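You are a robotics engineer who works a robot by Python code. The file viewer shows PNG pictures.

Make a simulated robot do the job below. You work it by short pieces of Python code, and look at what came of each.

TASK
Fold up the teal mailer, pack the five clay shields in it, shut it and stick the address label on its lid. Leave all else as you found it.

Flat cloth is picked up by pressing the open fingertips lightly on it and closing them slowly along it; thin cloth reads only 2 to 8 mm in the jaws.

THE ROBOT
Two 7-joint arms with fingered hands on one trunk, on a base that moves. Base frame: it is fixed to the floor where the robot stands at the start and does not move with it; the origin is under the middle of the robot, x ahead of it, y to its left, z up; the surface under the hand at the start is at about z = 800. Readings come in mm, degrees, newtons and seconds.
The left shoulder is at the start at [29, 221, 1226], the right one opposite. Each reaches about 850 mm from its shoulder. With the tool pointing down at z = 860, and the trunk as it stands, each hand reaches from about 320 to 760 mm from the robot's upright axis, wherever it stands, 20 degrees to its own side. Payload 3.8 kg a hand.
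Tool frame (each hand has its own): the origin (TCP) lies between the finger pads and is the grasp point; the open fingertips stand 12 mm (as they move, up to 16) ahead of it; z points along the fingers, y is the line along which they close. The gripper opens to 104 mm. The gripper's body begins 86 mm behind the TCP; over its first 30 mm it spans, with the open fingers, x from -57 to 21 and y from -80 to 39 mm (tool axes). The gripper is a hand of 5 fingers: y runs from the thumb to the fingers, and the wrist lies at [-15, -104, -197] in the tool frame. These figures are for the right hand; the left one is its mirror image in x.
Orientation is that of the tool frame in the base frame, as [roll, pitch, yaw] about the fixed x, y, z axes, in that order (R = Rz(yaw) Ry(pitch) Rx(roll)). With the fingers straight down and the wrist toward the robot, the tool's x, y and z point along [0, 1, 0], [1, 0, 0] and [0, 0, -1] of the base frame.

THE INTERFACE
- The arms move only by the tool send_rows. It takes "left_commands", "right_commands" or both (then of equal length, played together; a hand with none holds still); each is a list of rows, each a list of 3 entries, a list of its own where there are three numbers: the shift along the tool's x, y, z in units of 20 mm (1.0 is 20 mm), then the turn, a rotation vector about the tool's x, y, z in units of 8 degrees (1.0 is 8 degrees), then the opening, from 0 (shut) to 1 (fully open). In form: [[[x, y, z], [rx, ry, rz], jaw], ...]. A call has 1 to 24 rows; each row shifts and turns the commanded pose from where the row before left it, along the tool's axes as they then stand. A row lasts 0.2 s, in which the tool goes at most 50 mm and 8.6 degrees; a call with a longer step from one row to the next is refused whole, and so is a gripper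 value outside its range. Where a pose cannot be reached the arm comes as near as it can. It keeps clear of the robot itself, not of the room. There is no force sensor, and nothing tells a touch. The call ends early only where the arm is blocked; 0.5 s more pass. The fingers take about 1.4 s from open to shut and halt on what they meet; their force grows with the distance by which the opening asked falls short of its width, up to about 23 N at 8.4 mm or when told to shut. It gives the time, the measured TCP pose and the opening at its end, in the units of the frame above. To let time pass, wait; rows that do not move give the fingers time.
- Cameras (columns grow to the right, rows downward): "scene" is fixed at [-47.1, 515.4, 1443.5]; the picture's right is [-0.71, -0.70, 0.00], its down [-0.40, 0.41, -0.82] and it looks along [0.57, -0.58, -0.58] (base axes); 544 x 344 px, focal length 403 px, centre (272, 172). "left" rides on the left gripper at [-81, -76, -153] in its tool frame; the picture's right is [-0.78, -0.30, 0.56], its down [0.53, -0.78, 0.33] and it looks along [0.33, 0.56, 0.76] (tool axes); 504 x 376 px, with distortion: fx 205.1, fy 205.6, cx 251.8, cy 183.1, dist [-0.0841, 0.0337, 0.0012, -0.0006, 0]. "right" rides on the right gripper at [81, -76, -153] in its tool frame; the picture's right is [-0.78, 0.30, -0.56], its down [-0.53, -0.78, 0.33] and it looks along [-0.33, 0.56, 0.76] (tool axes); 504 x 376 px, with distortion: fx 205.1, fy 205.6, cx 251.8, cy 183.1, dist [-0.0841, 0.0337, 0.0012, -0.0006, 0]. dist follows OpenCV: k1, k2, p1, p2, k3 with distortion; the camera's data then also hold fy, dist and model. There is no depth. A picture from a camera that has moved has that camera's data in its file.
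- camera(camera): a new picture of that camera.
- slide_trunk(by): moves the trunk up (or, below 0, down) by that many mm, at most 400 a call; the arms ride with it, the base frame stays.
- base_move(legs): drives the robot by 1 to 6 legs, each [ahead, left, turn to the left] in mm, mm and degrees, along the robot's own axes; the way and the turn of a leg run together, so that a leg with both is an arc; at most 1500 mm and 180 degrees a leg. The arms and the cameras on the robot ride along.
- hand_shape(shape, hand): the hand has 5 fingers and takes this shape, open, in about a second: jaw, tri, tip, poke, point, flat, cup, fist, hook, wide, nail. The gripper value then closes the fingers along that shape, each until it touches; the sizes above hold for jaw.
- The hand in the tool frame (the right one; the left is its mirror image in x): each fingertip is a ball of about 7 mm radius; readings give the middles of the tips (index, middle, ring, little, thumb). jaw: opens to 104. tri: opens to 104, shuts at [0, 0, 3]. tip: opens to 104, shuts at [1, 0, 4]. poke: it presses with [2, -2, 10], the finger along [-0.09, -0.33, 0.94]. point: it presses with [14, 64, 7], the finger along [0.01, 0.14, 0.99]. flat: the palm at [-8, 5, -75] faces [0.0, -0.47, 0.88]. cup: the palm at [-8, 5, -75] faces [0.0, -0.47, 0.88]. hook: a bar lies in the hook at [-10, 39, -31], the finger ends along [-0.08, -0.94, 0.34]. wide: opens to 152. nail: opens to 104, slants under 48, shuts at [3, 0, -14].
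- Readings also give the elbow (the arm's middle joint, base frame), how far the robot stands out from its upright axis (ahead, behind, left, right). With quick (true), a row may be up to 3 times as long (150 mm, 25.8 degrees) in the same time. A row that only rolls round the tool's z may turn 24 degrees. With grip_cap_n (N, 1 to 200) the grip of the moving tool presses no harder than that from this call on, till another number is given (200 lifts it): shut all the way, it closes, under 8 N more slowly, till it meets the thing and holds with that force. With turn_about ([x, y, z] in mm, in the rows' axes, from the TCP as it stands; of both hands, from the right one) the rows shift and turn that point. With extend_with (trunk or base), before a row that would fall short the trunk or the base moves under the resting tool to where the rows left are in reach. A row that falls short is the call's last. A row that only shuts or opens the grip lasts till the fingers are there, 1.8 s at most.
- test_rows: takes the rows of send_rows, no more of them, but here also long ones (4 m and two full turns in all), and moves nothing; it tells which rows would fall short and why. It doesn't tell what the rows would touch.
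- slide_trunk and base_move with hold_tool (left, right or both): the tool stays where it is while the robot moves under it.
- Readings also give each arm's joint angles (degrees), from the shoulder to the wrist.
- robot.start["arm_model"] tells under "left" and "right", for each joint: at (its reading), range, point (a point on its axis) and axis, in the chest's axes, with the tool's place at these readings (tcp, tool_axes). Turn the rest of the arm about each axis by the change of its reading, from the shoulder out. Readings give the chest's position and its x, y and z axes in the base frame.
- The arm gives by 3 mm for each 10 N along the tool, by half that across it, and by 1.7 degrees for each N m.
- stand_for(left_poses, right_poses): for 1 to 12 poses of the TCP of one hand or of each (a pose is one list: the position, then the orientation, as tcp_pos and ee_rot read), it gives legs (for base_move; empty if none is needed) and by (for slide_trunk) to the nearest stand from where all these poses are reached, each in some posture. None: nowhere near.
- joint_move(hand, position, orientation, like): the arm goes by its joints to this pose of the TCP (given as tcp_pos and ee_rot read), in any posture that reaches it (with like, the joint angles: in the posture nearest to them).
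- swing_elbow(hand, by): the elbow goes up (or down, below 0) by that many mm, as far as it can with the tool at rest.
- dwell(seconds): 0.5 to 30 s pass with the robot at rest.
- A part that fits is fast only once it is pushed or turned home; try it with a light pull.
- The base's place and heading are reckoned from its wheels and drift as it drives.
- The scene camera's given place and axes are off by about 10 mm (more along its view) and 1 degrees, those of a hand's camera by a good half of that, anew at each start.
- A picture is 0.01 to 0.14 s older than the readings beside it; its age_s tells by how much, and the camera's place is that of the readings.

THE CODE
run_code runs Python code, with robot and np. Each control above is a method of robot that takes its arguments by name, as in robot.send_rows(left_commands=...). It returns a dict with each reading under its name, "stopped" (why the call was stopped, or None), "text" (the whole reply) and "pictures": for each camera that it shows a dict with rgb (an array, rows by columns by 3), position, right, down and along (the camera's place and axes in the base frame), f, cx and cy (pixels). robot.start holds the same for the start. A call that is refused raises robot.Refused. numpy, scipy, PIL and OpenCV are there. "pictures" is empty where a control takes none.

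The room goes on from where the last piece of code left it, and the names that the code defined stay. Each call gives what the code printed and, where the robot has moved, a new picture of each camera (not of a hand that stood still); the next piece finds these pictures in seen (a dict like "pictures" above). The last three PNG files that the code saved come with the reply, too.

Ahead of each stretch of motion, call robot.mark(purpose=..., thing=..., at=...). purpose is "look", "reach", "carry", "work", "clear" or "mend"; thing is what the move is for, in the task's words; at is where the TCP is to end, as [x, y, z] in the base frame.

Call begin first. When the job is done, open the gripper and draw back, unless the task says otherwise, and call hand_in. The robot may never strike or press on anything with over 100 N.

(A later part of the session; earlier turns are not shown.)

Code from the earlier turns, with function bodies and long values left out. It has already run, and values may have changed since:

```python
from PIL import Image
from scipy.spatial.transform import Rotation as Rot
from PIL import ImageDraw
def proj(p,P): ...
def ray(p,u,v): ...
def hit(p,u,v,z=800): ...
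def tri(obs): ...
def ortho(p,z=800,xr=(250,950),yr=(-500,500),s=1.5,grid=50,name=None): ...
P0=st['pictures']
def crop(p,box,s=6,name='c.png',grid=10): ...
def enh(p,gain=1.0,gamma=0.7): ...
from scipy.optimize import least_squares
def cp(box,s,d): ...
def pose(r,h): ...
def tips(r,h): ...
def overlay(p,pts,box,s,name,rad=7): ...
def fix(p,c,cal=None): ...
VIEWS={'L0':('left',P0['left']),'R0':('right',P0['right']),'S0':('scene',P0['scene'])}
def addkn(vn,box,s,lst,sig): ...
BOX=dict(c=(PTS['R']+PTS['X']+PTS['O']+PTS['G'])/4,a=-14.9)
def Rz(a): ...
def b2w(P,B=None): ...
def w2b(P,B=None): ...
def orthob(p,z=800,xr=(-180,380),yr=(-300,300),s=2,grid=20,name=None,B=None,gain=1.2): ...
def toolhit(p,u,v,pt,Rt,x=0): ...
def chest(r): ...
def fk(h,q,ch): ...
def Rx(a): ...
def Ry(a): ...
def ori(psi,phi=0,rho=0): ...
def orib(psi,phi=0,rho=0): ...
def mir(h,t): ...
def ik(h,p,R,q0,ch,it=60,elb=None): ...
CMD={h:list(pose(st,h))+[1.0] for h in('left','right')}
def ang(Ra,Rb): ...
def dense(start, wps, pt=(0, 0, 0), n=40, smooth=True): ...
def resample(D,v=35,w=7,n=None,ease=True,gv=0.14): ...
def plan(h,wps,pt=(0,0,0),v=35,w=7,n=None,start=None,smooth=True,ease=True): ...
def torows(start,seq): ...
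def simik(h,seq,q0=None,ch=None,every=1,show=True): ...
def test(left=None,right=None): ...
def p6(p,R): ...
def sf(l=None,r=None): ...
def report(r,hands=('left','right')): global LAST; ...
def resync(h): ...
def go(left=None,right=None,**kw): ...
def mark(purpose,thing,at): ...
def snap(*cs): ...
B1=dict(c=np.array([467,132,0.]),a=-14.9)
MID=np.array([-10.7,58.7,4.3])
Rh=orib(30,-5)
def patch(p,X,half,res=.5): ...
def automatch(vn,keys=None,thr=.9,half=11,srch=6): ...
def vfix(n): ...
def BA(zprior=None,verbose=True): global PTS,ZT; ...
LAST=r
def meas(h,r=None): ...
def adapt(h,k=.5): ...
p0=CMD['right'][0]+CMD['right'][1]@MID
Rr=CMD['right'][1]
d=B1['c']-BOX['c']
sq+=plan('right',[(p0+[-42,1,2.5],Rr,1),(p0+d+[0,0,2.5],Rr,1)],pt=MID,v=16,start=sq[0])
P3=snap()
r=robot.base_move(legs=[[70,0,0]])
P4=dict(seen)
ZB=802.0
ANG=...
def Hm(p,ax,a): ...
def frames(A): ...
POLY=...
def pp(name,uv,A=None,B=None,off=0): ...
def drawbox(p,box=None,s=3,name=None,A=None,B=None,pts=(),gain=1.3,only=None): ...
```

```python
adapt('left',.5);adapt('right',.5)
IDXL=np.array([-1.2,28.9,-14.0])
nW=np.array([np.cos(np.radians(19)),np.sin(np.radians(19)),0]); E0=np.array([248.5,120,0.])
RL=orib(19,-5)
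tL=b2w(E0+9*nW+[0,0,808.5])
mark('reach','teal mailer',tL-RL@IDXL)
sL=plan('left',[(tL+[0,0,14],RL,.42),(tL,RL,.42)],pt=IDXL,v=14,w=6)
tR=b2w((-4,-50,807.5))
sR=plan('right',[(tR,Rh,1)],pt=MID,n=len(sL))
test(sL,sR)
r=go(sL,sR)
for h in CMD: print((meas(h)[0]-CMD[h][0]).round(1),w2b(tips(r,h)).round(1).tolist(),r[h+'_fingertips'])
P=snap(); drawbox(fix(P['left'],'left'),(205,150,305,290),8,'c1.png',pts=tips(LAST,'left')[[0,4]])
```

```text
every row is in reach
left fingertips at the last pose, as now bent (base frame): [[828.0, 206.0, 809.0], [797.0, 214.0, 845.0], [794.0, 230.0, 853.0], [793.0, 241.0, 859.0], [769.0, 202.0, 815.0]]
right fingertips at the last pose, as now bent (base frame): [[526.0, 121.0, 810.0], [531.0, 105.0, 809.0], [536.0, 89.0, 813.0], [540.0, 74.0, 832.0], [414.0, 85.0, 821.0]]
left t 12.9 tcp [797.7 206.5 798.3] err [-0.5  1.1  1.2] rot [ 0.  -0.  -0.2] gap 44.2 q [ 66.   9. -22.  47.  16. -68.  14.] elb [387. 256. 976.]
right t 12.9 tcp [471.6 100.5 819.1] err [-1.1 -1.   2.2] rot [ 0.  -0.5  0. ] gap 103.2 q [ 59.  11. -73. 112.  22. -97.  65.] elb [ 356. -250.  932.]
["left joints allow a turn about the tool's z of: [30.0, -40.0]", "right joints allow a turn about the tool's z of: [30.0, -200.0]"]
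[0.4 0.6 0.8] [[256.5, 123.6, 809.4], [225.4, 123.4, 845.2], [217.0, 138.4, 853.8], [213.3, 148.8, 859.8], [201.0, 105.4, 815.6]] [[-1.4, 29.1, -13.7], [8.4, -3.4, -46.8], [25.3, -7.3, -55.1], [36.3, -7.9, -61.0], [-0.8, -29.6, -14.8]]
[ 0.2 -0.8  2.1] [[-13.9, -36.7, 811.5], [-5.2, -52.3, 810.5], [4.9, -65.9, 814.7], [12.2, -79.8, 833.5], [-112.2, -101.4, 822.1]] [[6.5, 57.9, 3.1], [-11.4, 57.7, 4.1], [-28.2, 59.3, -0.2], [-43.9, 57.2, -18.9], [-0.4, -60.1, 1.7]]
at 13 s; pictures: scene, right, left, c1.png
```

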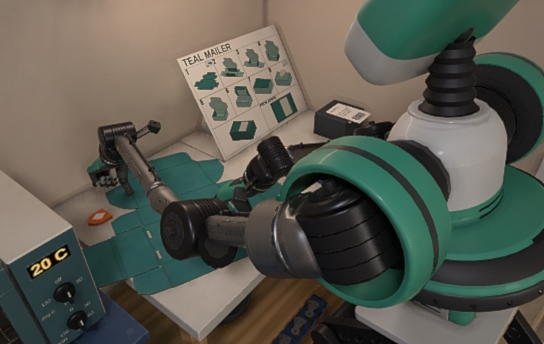

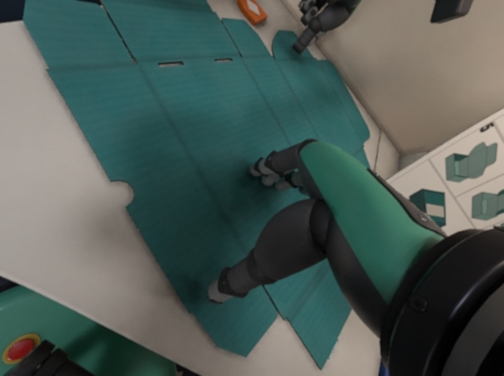

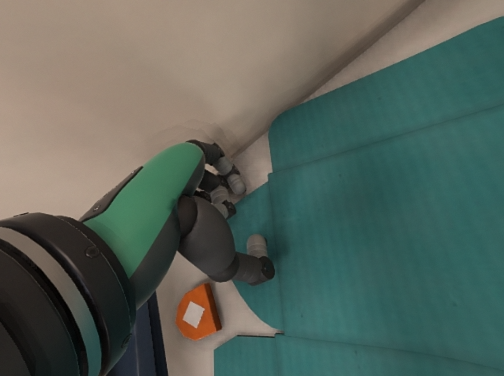

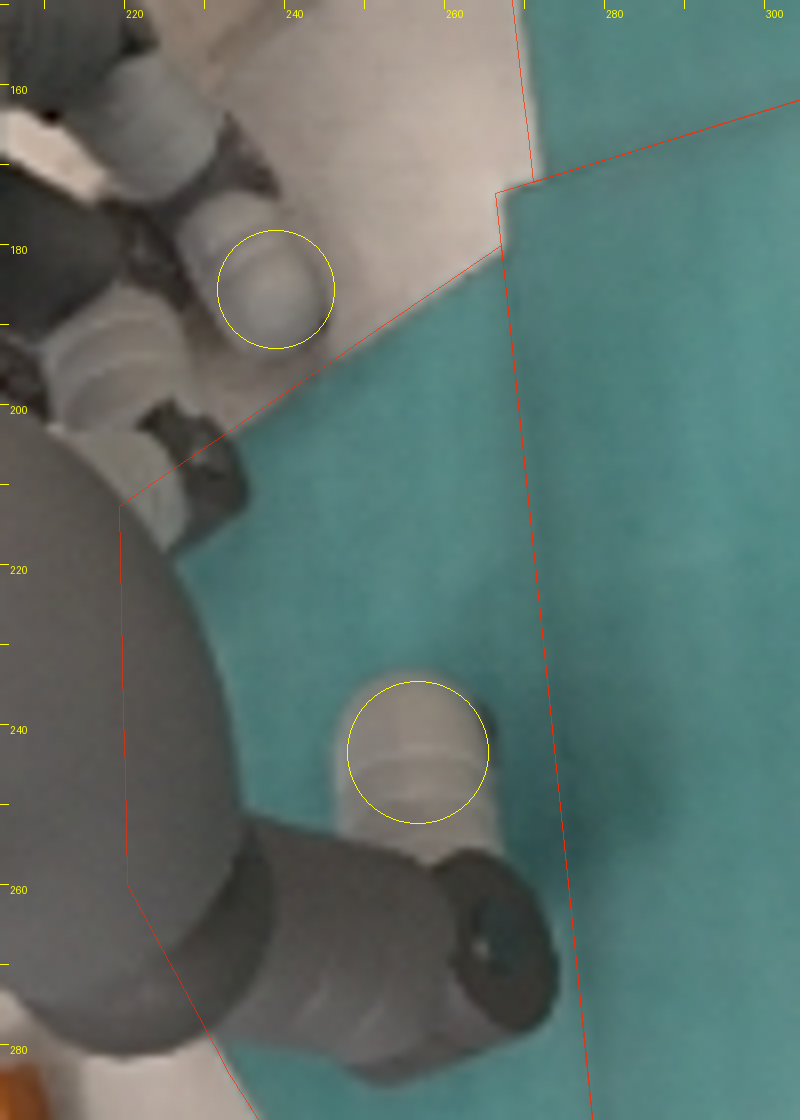

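```python
def stat(*hs):
    for h in hs or CMD: print(h,'defl',(w2b(meas(h)[0])-w2b(CMD[h][0])).round(1),'tips',w2b(tips(LAST,h))[[0,1,4]].round(1).tolist(),'tool',np.array(LAST[h+'_fingertips'])[[0,1,4]].tolist())
mark('work','teal mailer',b2w(E0-4*nW+[0,0,807])-RL@IDXL)
sL=plan('left',[(b2w(E0+8*nW+[0,0,807]),RL,.42),(b2w(E0-4*nW+[0,0,807]),RL,.42)],pt=IDXL,v=4,smooth=False)
r=go(sL); stat()
P=snap(); drawbox(fix(P['left'],'left'),(205,150,305,290),8,'c1.png',pts=tips(LAST,'left')[[0,4]]); drawbox(fix(P['right'],'right'),(250,0,380,110),8,'c2.png')
```

```text
left t 14.4 tcp [785.1 205.1 796.3] err [-0.2  0.7  0.7] rot [ 0.  -0.2 -0.1] gap 45.0 q [ 62.  11. -22.  54.  16. -71.  15.] elb [371. 263. 959.]
right t 14.4 tcp [471.8 100.8 818.7] err [-0.9 -0.7  1.8] rot [ 0.  -0.5  0.1] gap 103.8 q [ 59.  11. -73. 112.  22. -97.  65.] elb [ 356. -250.  932.]
["left joints allow a turn about the tool's z of: [40.0, -50.0]"]
left defl [0.6 0.8 0.6] tips [[245.7, 120.1, 807.6], [213.4, 118.8, 843.2], [189.2, 100.7, 813.5]] tool [[-0.8, 30.5, -13.9], [8.4, -3.4, -46.8], [-0.8, -29.6, -14.8]]
right defl [ 0.1 -0.3  1.8] tips [[-13.8, -36.3, 811.1], [-3.0, -48.6, 811.0], [-112.1, -101.2, 821.7]] tool [[6.5, 57.9, 3.1], [-9.6, 61.1, 2.9], [-0.4, -60.1, 1.7]]
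at 14 s; pictures: scene, left, c1.png, c2.png
```

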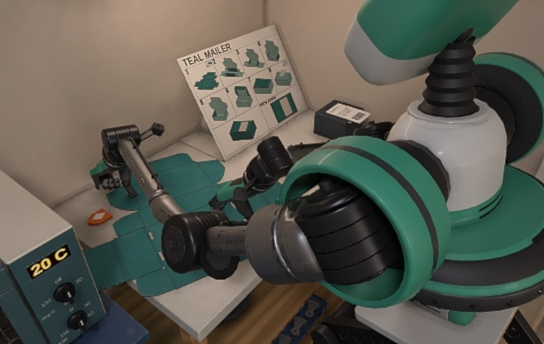

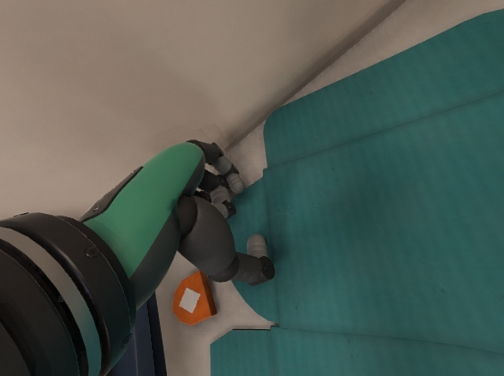

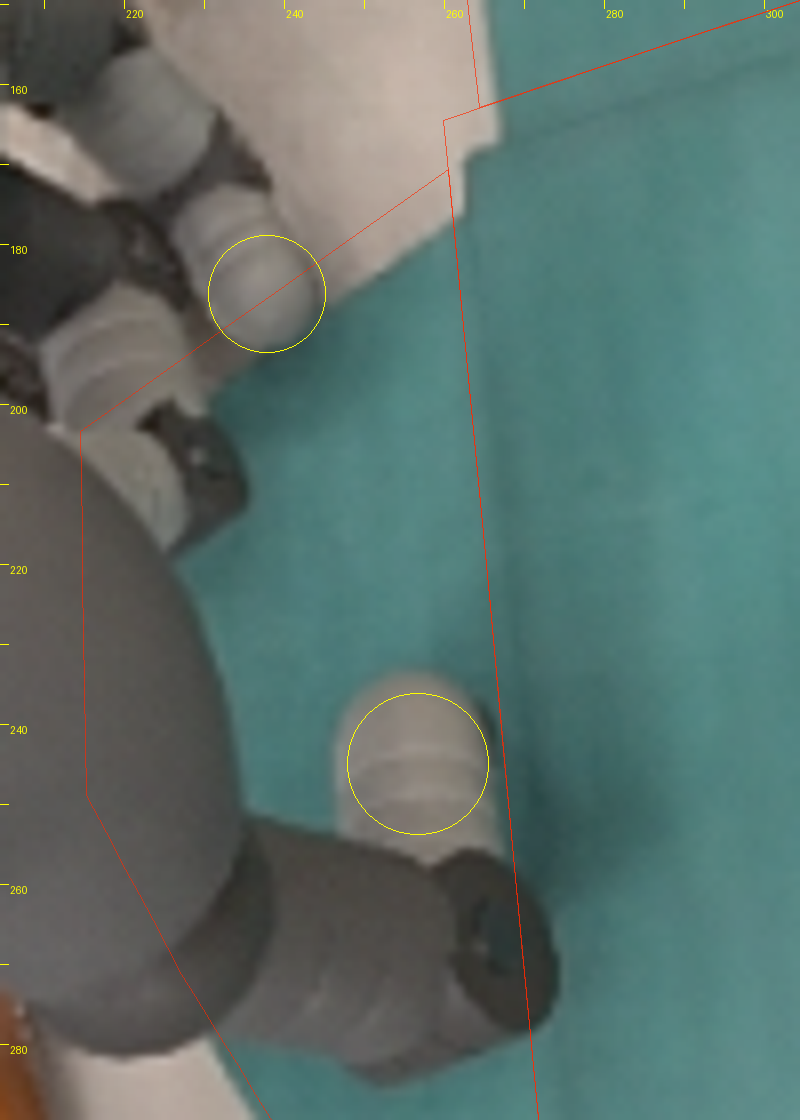

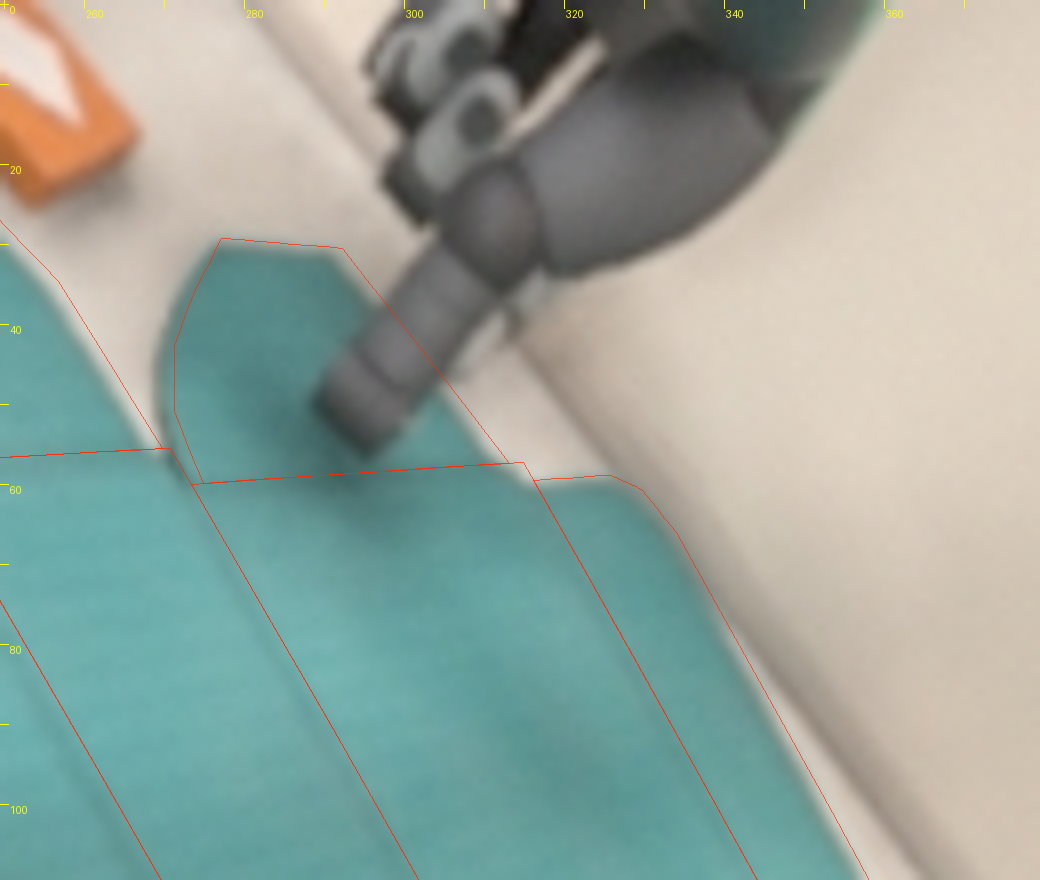

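```python
from scipy.ndimage import map_coordinates, gaussian_filter
def tealness(p):
    a=p['rgb'].astype(float)+4; return gaussian_filter((a[...,1]+a[...,2]-2*a[...,0])/a.sum(2),.4)
# free (cut) edges of each panel
def free_edges():
    E=[]
    for n,pl in POLY.items():
        for i in range(len(pl)):
            a,b=np.array(pl[i],float),np.array(pl[(i+1)%len(pl)],float)
            if n=='base': continue
            E.append((n,a,b))
    return E
def edgepts(step=8):
    out=[]
    for n,a,b in free_edges():
        L_=np.linalg.norm(b-a)
        if L_<12: continue
        c=np.mean(POLY[n],0); t=(b-a)/L_; nn=np.array([t[1],-t[0]]); nn*=np.sign(nn@((a+b)/2-c))
        for s in np.arange(4,L_-3,step): out.append((n,a+t*s,t,nn))
    return out
EP=edgepts()
def fitbox(views,free=(),A=None,B=None,fitpose=True,srch=(10,6,3),only=None,verbose=True):
    A=dict(A or ANG); B=dict(c=(B or BOX)['c'].copy(),a=(B or BOX)['a'])
    EPs=[e for e in EP if only is None or e[0] in only]
    names=[e[0] for e in EPs]; UV=np.array([e[1] for e in EPs]); TT=np.array([e[2] for e in EPs]); NN=np.array([e[3] for e in EPs])
    def W(UV,A,B):
        F=frames(A); T=np.array([F[n] for n in names]); X=np.einsum('nij,nj->ni',T[:,:3,:2],UV)+T[:,:3,3]; return b2w(X+[0,0,ZB],B)
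    def unpack(x):
        A2=dict(A); A2.update({k:x[3+i] for i,k in enumerate(free)}); return A2,dict(c=np.array([x[0],x[1],0]),a=x[2])
    x=np.array([B['c'][0],B['c'][1],B['a']]+[A[k] for k in free],float); x00=x.copy(); TE=[tealness(p) for p in views]
    for sr in srch:
        A2,B2=unpack(x); C=[]
        for p,te in zip(views,TE):
            q=proj(p,W(UV,A2,B2)); qt=proj(p,W(UV+TT,A2,B2))-q; qn=proj(p,W(UV+NN,A2,B2))-q
            n=np.c_[qt[:,1],-qt[:,0]]; n/=np.linalg.norm(n,axis=1)[:,None]; n*=np.sign((n*qn).sum(1))[:,None]
            h,w=te.shape; ok=np.where((q[:,0]>4)&(q[:,0]<w-5)&(q[:,1]>4)&(q[:,1]<h-5))[0]; idx=[];tg=[]
            ss=np.arange(-sr-2.5,sr+2.51,.25); lum=p['rgb'].mean(2); 
            for i in ok:
                pts=q[i]+ss[:,None]*n[i]; pr=map_coordinates(te,pts.T[::-1],order=1,mode='nearest'); lu=map_coordinates(lum,pts.T[::-1],order=1,mode='nearest')
                g=pr[:-20]-pr[20:]; j=g.argmax()
                if pr[j]>.2 and pr[j+20]<0.0 and lu[j+20]>lu[j]:
                    sg=lu[j:j+21]; m=(sg[0]+sg[-1])/2; k=np.argmax(sg>m); f=k-1+(m-sg[k-1])/(sg[k]-sg[k-1]+1e-9)
                    idx.append(i); tg.append(q[i]+n[i]*(ss[j]+.25*f))
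            C.append((p,np.array(idx,int),np.array(tg).reshape(-1,2),n[idx]))
        def res(x):
            A2,B2=unpack(x); X=W(UV,A2,B2)
            return np.concatenate([((proj(p,X[i])-tg)*n).sum(1) for p,i,tg,n in C]+[(x[:3]-x00[:3])*(.01 if fitpose else 100),(x[3:]-x00[3:])*.02])
        s=least_squares(res,x,loss='cauchy',f_scale=.8); x=s.x
    A2,B2=unpack(x)
    if verbose: print('n',[len(c[1]) for c in C],'med %.2f'%np.median(abs(s.fun)),'c',B2['c'][:2].round(1),'a %.2f'%B2['a'],{k:round(A2[k],1) for k in free})
    return A2,B2
def FV(P): return [fix(p,c) for c,p in P.items()]
print('before'); 
for c in P4: fitbox([fix(P4[c],c)])
print('after')
for c in P: fitbox([fix(P[c],c)])
A_,B_=fitbox(FV(P))
```

```text
before
n [120] med 0.28 c [546.7 154.3] a -15.31 {}
n [130] med 0.30 c [547.8 152.8] a -15.33 {}
n [61] med 0.10 c [548.2 152.3] a -15.20 {}
after
n [48] med 0.12 c [542.6 151.6] a -14.61 {}
n [127] med 0.39 c [543.3 152.1] a -14.68 {}
n [113] med 0.33 c [540.6 152.2] a -14.52 {}
n [49, 127, 112] med 0.54 c [542.9 151.6] a -14.56 {}
at 14 s; pictures: none, as the robot has not moved
```

```python
BOX=B_
p=CMD['left'][0]+CMD['left'][1]@IDXL; nw=Rz(BOX['a'])@nW
mark('work','teal mailer',p-3*nw+[0,0,14]-RL@IDXL)
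sL=plan('left',[(p-1.5*nw+[0,0,4],RL,.42),(p-3*nw+[0,0,14],RL,.42)],pt=IDXL,v=4,smooth=False)
r=go(sL); stat()
P=snap(); drawbox(fix(P['left'],'left'),(205,150,305,290),8,'c1.png',pts=tips(LAST,'left')[[0,4]]); drawbox(fix(P['right'],'right'),(250,0,380,110),8,'c2.png')
A_,B_=fitbox(FV(P),free=('back','lid','wingL'))
```

```text
left t 15.8 tcp [781.7 204.2 809.6] err [-0.6 -0.   0. ] rot [-0.1 -0.2 -0.2] gap 43.3 q [ 62.  11. -21.  57.  16. -73.  16.] elb [374. 265. 963.]
right t 15.8 tcp [471.7 100.7 819.2] err [-1.  -0.8  2.3] rot [ 0.1 -0.6  0.1] gap 103.8 q [ 59.  11. -73. 112.  22. -97.  65.] elb [ 356. -250.  932.]
["left joints allow a turn about the tool's z of: [50.0, -50.0]"]
left defl [ 0.1 -0.4 -0.2] tips [[245.4, 118.6, 820.6], [215.8, 119.1, 856.5], [191.4, 101.2, 826.8]] tool [[-1.4, 27.5, -13.3], [8.4, -3.4, -46.8], [-0.8, -29.6, -14.8]]
right defl [-0.1 -0.4  2.1] tips [[-9.4, -33.0, 811.7], [-0.1, -48.1, 809.7], [-107.1, -95.5, 821.9]] tool [[6.5, 57.9, 3.1], [-11.2, 58.6, 5.0], [0.7, -58.4, 1.8]]
n [47, 130, 119] med 0.54 c [538.1 149.9] a -13.81 {'back': np.float64(-1.1), 'lid': np.float64(1.3), 'wingL': np.float64(1.3)}
at 16 s; pictures: scene, left, c1.png, c2.png
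```

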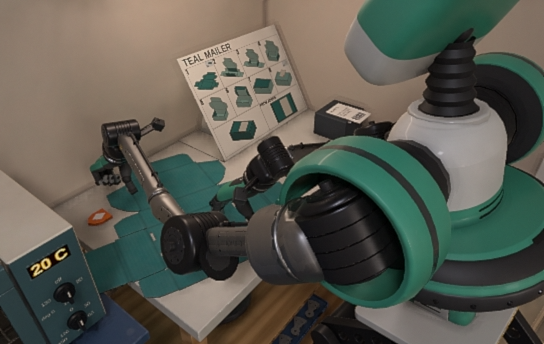

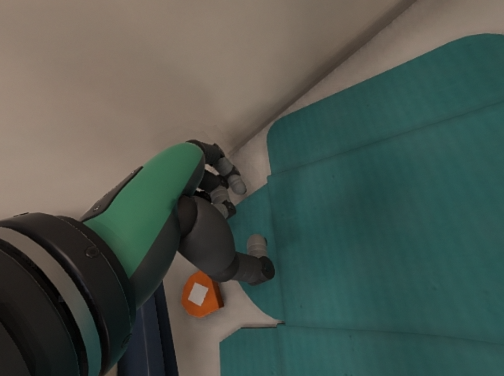

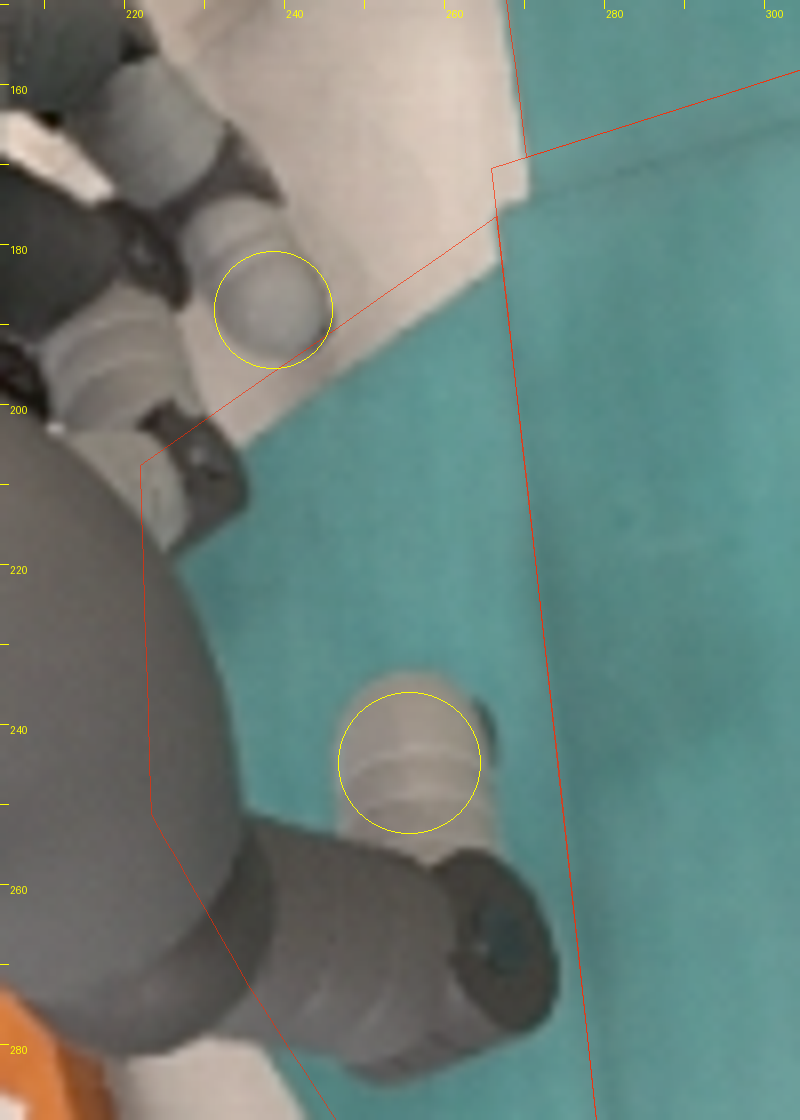

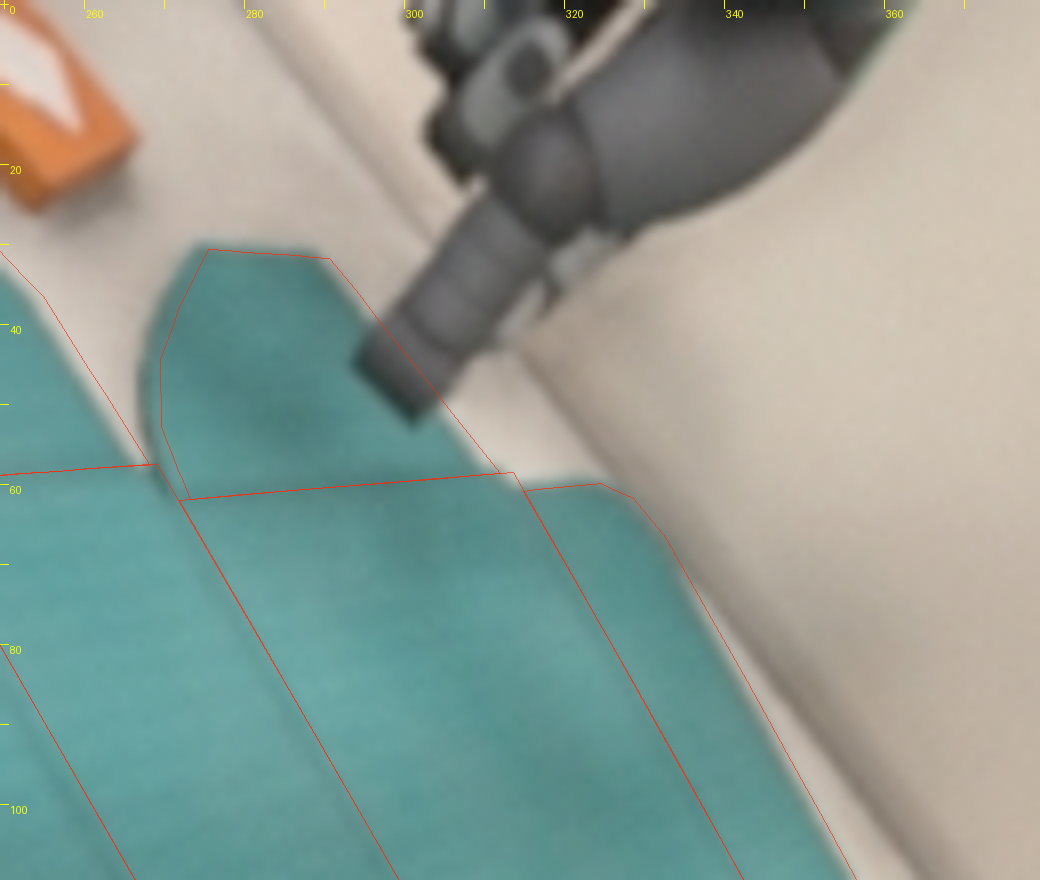

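```python
BOX=fitbox(FV(P))[1]
B0=dict(c=np.array([547.7,153,0]),a=-15.3)
A_,B_=fitbox([vfix(n) for n in VIEWS],free=('front','back','lid','tuck','wingL','wingR','earFL','earFR','earBL','earBR','outL','outR','inL','inR'),B=B0,srch=(4,3))
pL,RLm=pose(LAST,'left'); pl=fix(P['left'],'left')
for n,(u,v,x) in dict(itip=(238,187.5,-1),iDIP=(234.5,171,-8),iPIP=(219,150,-9),ttip=(255.5,242,-1),tIP=(267.5,267.5,-8),tnail=(265.5,240,-5)).items(): print(n,toolhit(pl,u,v,pL,RLm,x).round(1))
def avg(c,n=6): 
    ps=[snap(c)[c] for _ in range(n)]; q=dict(ps[0]); q['rgb']=np.mean([p['rgb'] for p in ps],0); return q
pa=avg('left'); 
a=crop(enh(pa,1.8),(222,168,254,200),20,None); b=crop(enh(pa,1.8),(240,226,280,286),14,None)
im=Image.new('RGB',(1200,840)); im.paste(a,(0,0)); im.paste(b,(640,0)); im.save('c1.png')
crop(enh(avg('scene'),1.8),(85,150,145,205),18,'c2.png')
crop(enh(P0['left'],1.6),(260,268,295,300),24,'c3.png')
```

```text
n [47, 130, 118] med 0.58 c [538.  149.9] a -13.84 {}
n [135, 75, 128, 96, 46, 157, 72, 129, 62, 132] med 0.35 c [548.5 153.6] a -15.15 {'front': np.float64(-0.8), 'back': np.float64(-0.3), 'lid': np.float64(0.5), 'tuck': np.float64(-0.7), 'wingL': np.float64(-1.1), 'wingR': np.float64(-2.4), 'earFL': np.float64(0.1), 'earFR': np.float64(0.9), 'earBL': np.float64(-0.5), 'earBR': np.float64(-2.1), 'outL': np.float64(0.5), 'outR': np.float64(-1.3), 'inL': np.float64(-1.9), 'inR': np.float64(3.0)}
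itip [ -1.   28.6 -13.4]
iDIP [ -8.   39.9 -22.6]
iPIP [ -9.   56.2 -40.2]
ttip [ -1.  -27.1 -14. ]
tIP [ -8.  -50.7 -21.6]
tnail [ -5.  -26.   -3.7]
at 16 s; pictures: c1.png, c2.png, c3.png
```

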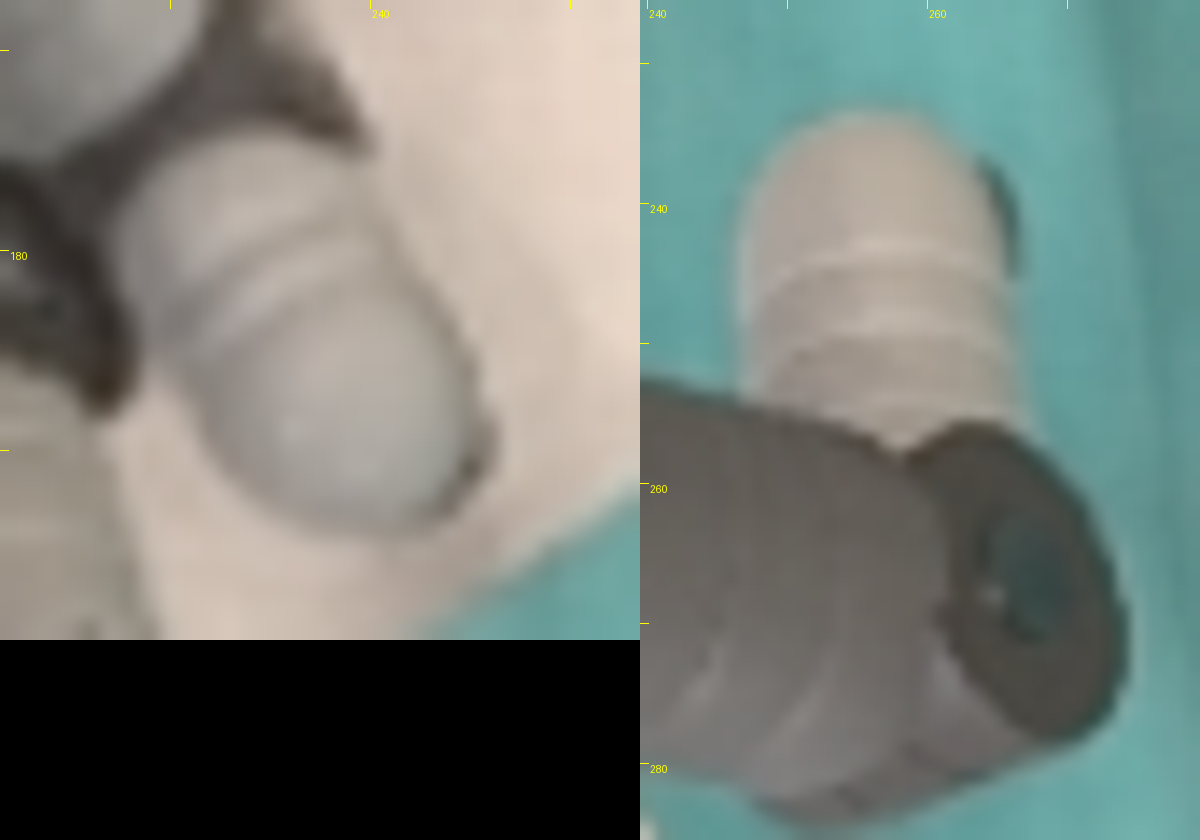

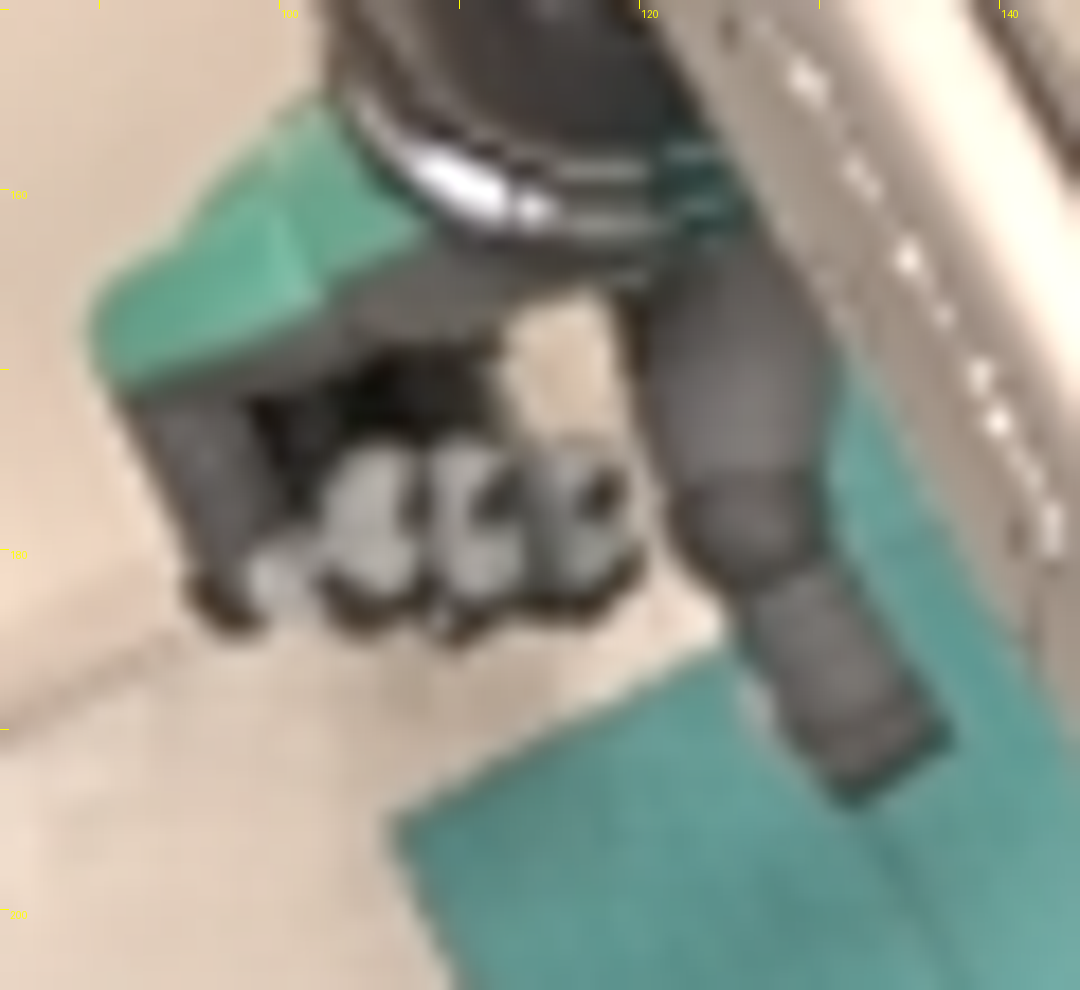

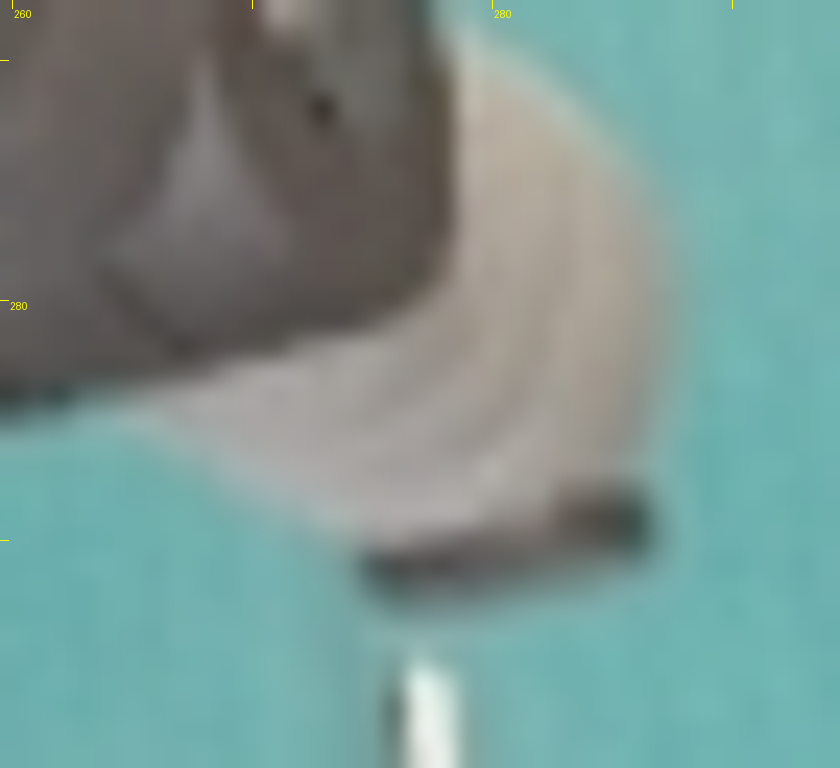

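```python
THR=np.array([1,-28.5,-14.5]); THL=mir('left',THR); IDXR=mir('right',IDXL)
B1=dict(c=np.array([468,131,0.]),a=-14)
for psi,phi in((20,25),(40,25),(55,25),(70,25),(55,15)):
    Rr=ori(psi,phi); print('--',psi,phi)
    sq=plan('right',[(b2w((-100,-80,850),B1),Rr,.42),(b2w((-150,-100,815),B1),Rr,.42),(b2w((-148,-100,790),B1),Rr,.42),(b2w((-112,-80,790),B1),Rr,.42),(b2w((-112,-80,860),B1),Rr,.42)],pt=THR)
    t=robot.test_rows(right_commands=torows(CMD['right'],sq))['text'].split('\n')[0]; print(t)
    q=simik('right',sq[:-2],show=False); print(q.round(),fk('right',q,chest(LAST))[2][[3,5]].round())
for psi,phi in((-14,-17),(-14,-25)):
    Rl=ori(psi,phi); sq=plan('left',[(b2w((335,-50,808),B1),Rl,.42)],pt=IDXL); test(sq)
```

```text
-- 20 25
right hand would fall short: row 5, 6, 7 (row 5: the arm would meet the robot's body; short by 9.0 mm and 3.0 degrees; the last pose is in reach with the trunk moved by 100.0 mm; with extend_with the robot looks for a place from which the rows are in reach)
[  55.   19. -104.  133.  -22.  -99.   84.] [[ 329. -289.  913.]
 [ 208.   15.  945.]]
-- 40 25
right hand would fall short: row 7, 8 (row 7: the arm would meet the robot's body; short by 9.0 mm and 1.0 degrees; the last pose is in reach with the trunk moved by 50.0 mm; with extend_with the robot looks for a place from which the rows are in reach)
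[ 52.  31. -97. 137. -19. -72.  70.] [[ 305. -347.  918.]
 [ 238.  -26.  944.]]
-- 55 25
every row is in reach
[ 53.  38. -94. 137.  -8. -54.  59.] [[ 300. -376.  935.]
 [ 269.  -48.  941.]]
-- 70 25
every row is in reach
[ 50.  41. -86. 135.  13. -38.  34.] [[ 286. -391.  936.]
 [ 305.  -62.  942.]]
-- 55 15
every row is in reach
[ 53.  32. -88. 136.   8. -63.  49.] [[ 309. -353.  926.]
 [ 284.  -28.  968.]]
every row is in reach
left fingertips at the last pose, as now bent (base frame): [[779.0, 2.0, 808.0], [761.0, 17.0, 849.0], [765.0, 32.0, 858.0], [768.0, 43.0, 864.0], [726.0, 15.0, 826.0]]
left hand would fall short: row 6, 7 (row 6: the arm is stretched; short by 33.0 mm and 5.0 degrees; the last pose is in reach with the trunk moved by -50.0 mm; with extend_with the robot looks for a place from which the rows are in reach)
left fingertips at the last pose, as now bent (base frame): [[780.0, 2.0, 809.0], [767.0, 15.0, 852.0], [772.0, 30.0, 861.0], [776.0, 41.0, 866.0], [729.0, 14.0, 834.0]]
at 16 s; pictures: scene
```

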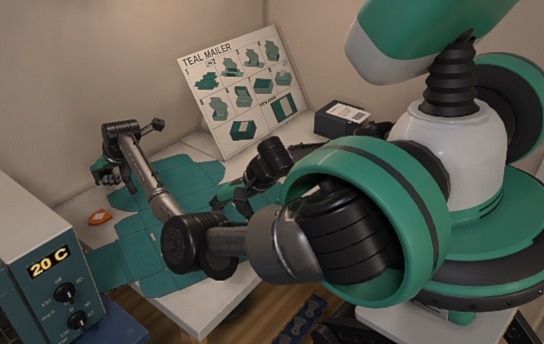

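```python
B1=dict(c=np.array([456,131,0.]),a=-13)
def t1(h,sq):
    s=sq if len(sq)<=24 else [sq[i] for i in np.linspace(0,len(sq)-1,24).round().astype(int)]
    print(len(s),robot.test_rows(**{h+'_commands':torows(CMD[h],s)})['text'].split('\n')[0])
def edge_over(P): return 373.5-.115*P[...,1]-P[...,0]
print([ (uv,round(float(edge_over(b2w((*uv,0),B1))))) for uv in((-63,-185),(-62,-215),(-61,-240),(-133,-90),(-133,-50),(-133,0),(-133,90),(-67,-108))])
for psi,phi in((15,20),(25,20),(35,20)):
    Rr=ori(psi,phi); print('--',psi,phi)
    sq=plan('right',[(b2w((-60,-160,850),B1),Rr,.42),(b2w((-80,-200,820),B1),Rr,.42),(b2w((-80,-200,790),B1),Rr,.42),(b2w((-50,-188,790),B1),Rr,.42),(b2w((-50,-180,850),B1),Rr,.42)],pt=THR)
    t1('right',sq)
    q=simik('right',sq[:-2],show=False); print(q.round(),fk('right',q,chest(LAST))[2][[3,5]].round())
for psi in(20,40):
    sq=plan('right',[(b2w((-60,-160,860),B1),ori(psi,-5),1),(b2w((0,-40,808),B1),ori(psi,-5),1)],pt=(0,58.6,3)); t1('right',sq)
HK=np.array([10,15,-10.])
for ph in(0,25,45):
    wp=[(b2w((335,-50,830),B1),ori(-13,5),1),(b2w((305,-50,810),B1),ori(-13,5),1)]+[(b2w((67+235*np.cos(np.radians(t)),-50,802+235*np.sin(np.radians(t))),B1),ori(-13-t/6,5+ph*t/120),1) for t in range(20,121,20)]
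    sq=plan('left',wp,pt=HK); t1('left',sq)
simik('left',sq,every=2)
```

```text
[((-63, -185), 25), ((-62, -215), 34), ((-61, -240), 41), ((-133, -90), 59), ((-133, -50), 45), ((-133, 0), 29), ((-133, 90), -2), ((-67, -108), 2)]
-- 15 20
11 right hand would fall short: row 5, 6 (row 5: joint 4 at its end (1 is at the shoulder); short by 25.0 mm and 5.0 degrees; the last pose is in reach with the trunk moved by 50.0 mm; with extend_with the robot looks for a place from which the rows are in reach)
[ 134.  -19. -143.  143.   32.  -83.  168.] [[ 368. -109. 1248.]
 [ 239.  -64.  948.]]
-- 25 20
11 right hand would fall short: row 5, 6 (row 5: joint 4 at its end (1 is at the shoulder); short by 28.0 mm and 6.0 degrees; the last pose is in reach with the trunk moved by 50.0 mm; with extend_with the robot looks for a place from which the rows are in reach)
[ 109.    7. -145.  137.    2.  -88.  137.] [[ 422. -243. 1141.]
 [ 260.  -75.  909.]]
-- 35 20
11 right hand would fall short: row 5, 6, 7 (row 5: joint 4 at its end (1 is at the shoulder); short by 27.0 mm and 7.0 degrees; the last pose is in reach with the trunk moved by 50.0 mm; with extend_with the robot looks for a place from which the rows are in reach)
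[ 106.   28. -146.  136.  -19.  -66.  124.] [[ 397. -343. 1122.]
 [ 293. -121.  903.]]
12 right hand would fall short: row 6, 7 (row 6: joint 4 at its end (1 is at the shoulder); short by 33.0 mm and 1.0 degrees; another posture of the arm reaches the last pose; with extend_with the robot looks for a place from which the rows are in reach)
13 right hand would fall short: row 6, 7, 8 (row 6: joint 4 at its end (1 is at the shoulder); short by 33.0 mm and 3.0 degrees; another posture of the arm reaches the last pose; with extend_with the robot looks for a place from which the rows are in reach)
23 left hand would fall short: row 20, 21, 22, 23 (row 20: the arm would meet the other arm; short by 19.0 mm and 1.0 degrees; the last pose is in reach with the trunk moved by 200.0 mm; with extend_with the robot looks for a place from which the rows are in reach)
23 left hand would fall short: row 19, 20, 21, 22, 23 (row 19: joint 4 at its end (1 is at the shoulder); short by 21.0 mm and 1.0 degrees; the last pose is in reach with the trunk moved by 200.0 mm; with extend_with the robot looks for a place from which the rows are in reach)
23 left hand would fall short: row 18, 19, 20, 21, 22, 23 (row 18: joint 4 at its end (1 is at the shoulder); short by 11.0 mm and 1.0 degrees; the last pose is in reach with the trunk moved by 150.0 mm; with extend_with the robot looks for a place from which the rows are in reach)
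0 [782. 187. 811.] q [ 62.  10. -22.  58.  15. -73.  17.] e0.0 elb [375. 260. 959.] wr [ 693.  197. 1016.]
2 [781. 120. 815.] q [ 62.   5. -25.  58.  12. -73.  20.] e0.0 elb [376. 232. 958.] wr [ 685.  136. 1017.]
4 [776.  52. 819.] q [ 62.  -0. -29.  58.  10. -70.  22.] e0.0 elb [376. 204. 957.] wr [ 673.   76. 1016.]
6 [759.   1. 819.] q [ 58.  -2. -32.  64.   9. -67.  20.] e0.0 elb [363. 195. 941.] wr [ 646.   40. 1008.]
8 [719.   9. 815.] q [ 48.   4. -33.  81.   9. -69.  20.] e0.0 elb [329. 224. 902.] wr [596.  56. 996.]
10 [706.  13. 881.] q [ 47.   7. -31.  94.  11. -73.  19.] e0.0 elb [327. 239. 901.] wr [ 569.   70. 1048.]
12 [672.  21. 939.] q [ 44.  10. -29. 108.  13. -77.  18.] e0.0 elb [316. 259. 893.] wr [ 521.   91. 1088.]
14 [623.  33. 984.] q [ 40.  14. -27. 123.  15. -79.  18.] e0.0 elb [295. 281. 882.] wr [ 461.  116. 1114.]
16 [ 564.   46. 1013.] q [ 32.  19. -23. 139.  17. -79.  18.] e0.0 elb [261. 305. 869.] wr [ 394.  143. 1123.]
17 [ 531.   54. 1017.] q [ 34.  22. -21. 139.  26. -79.  18.] e32.2 elb [267. 322. 879.] wr [ 398.  156. 1132.]
18 [ 498.   61. 1016.] q [ 34.  30. -17. 139.  39. -74.  17.] e62.7 elb [261. 356. 892.] wr [ 402.  183. 1133.]
19 [ 465.   69. 1016.] q [ 25.  35.  -8. 139.  56. -63.   6.] e89.7 elb [221. 384. 892.] wr [ 405.  227. 1115.]
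20 [ 433.   76. 1010.] q [  2.  19.   8. 139.  77. -58. -30.] e109.1 elb [123. 321. 842.] wr [ 387.  277. 1035.]
21 [403.  83. 996.] q [-15. -19.  18. 139.  89. -74. -71.] e113.7 elb [ 38. 137. 852.] wr [324. 279. 931.]
22 [388.  86. 988.] q [-25. -20.  17. 139.  98. -71. -83.] e111.3 elb [ -5. 128. 874.] wr [291. 271. 900.]
at 16 s; pictures: scene
```

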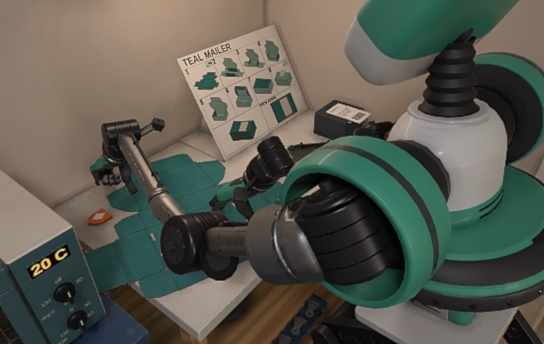

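```python
adapt('left',.5)
pc=b2w((262,109,807))
mark('mend','teal mailer',pc+[-74,-17,0]-RL@IDXL)
sL=plan('left',[(pc+[1,0,6],RL,.42),(pc,RL,.42)],pt=IDXL,v=10)
sR=plan('right',[(CMD['right'][0]+[0,0,16],Rh,1)],n=len(sL))
sL+=plan('left',[(pc+[-33,-3,0],RL,.42),(pc+[-74,-16,0],RL,.42)],pt=IDXL,v=12,start=sL[-1])
r=go(sL,sR); stat()
P=snap()
A_,B_=fitbox(FV(P),B=dict(c=np.array([469,134,0.]),a=-13),srch=(16,10,5,3))
drawbox(fix(P['right'],'right'),None,2,'c2.png',B=B_); drawbox(fix(P['left'],'left'),(205,150,305,290),8,'c1.png',B=B_,pts=tips(LAST,'left')[[0,4]])
```

```text
left t 18.7 tcp [714.1 176.6 795.4] err [-0.3  0.4 -0.2] rot [ 0.  -0.  -0.1] gap 44.0 q [ 48.  16. -24.  81.  15. -81.  24.] elb [327. 289. 911.]
right t 18.7 tcp [471.7  99.6 832.6] err [-1.  -1.9 -0.3] rot [ 0.  -0.1 -0. ] gap 103.8 q [ 60.  11. -72. 112.  24. -99.  65.] elb [ 360. -249.  935.]
["left joints allow a turn about the tool's z of: [80.0, -80.0]", "right joints allow a turn about the tool's z of: [110.0, -160.0]"]
left defl [-1.1  0.3  0. ] tips [[194.3, 76.4, 806.5], [162.7, 76.2, 842.3], [138.0, 58.6, 812.7]] tool [[-1.1, 29.7, -13.7], [8.4, -3.4, -46.8], [-0.8, -29.6, -14.8]]
right defl [-0.9 -1.7 -0.1] tips [[-5.2, -31.3, 824.6], [4.4, -45.5, 823.4], [-103.7, -92.3, 835.8]] tool [[6.5, 57.9, 3.1], [-10.6, 59.5, 4.1], [0.7, -58.4, 1.8]]
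n [44, 89, 99] med 0.47 c [467.7 135.4] a -13.53 {}
at 19 s; pictures: scene, right, left, c2.png, c1.png
```

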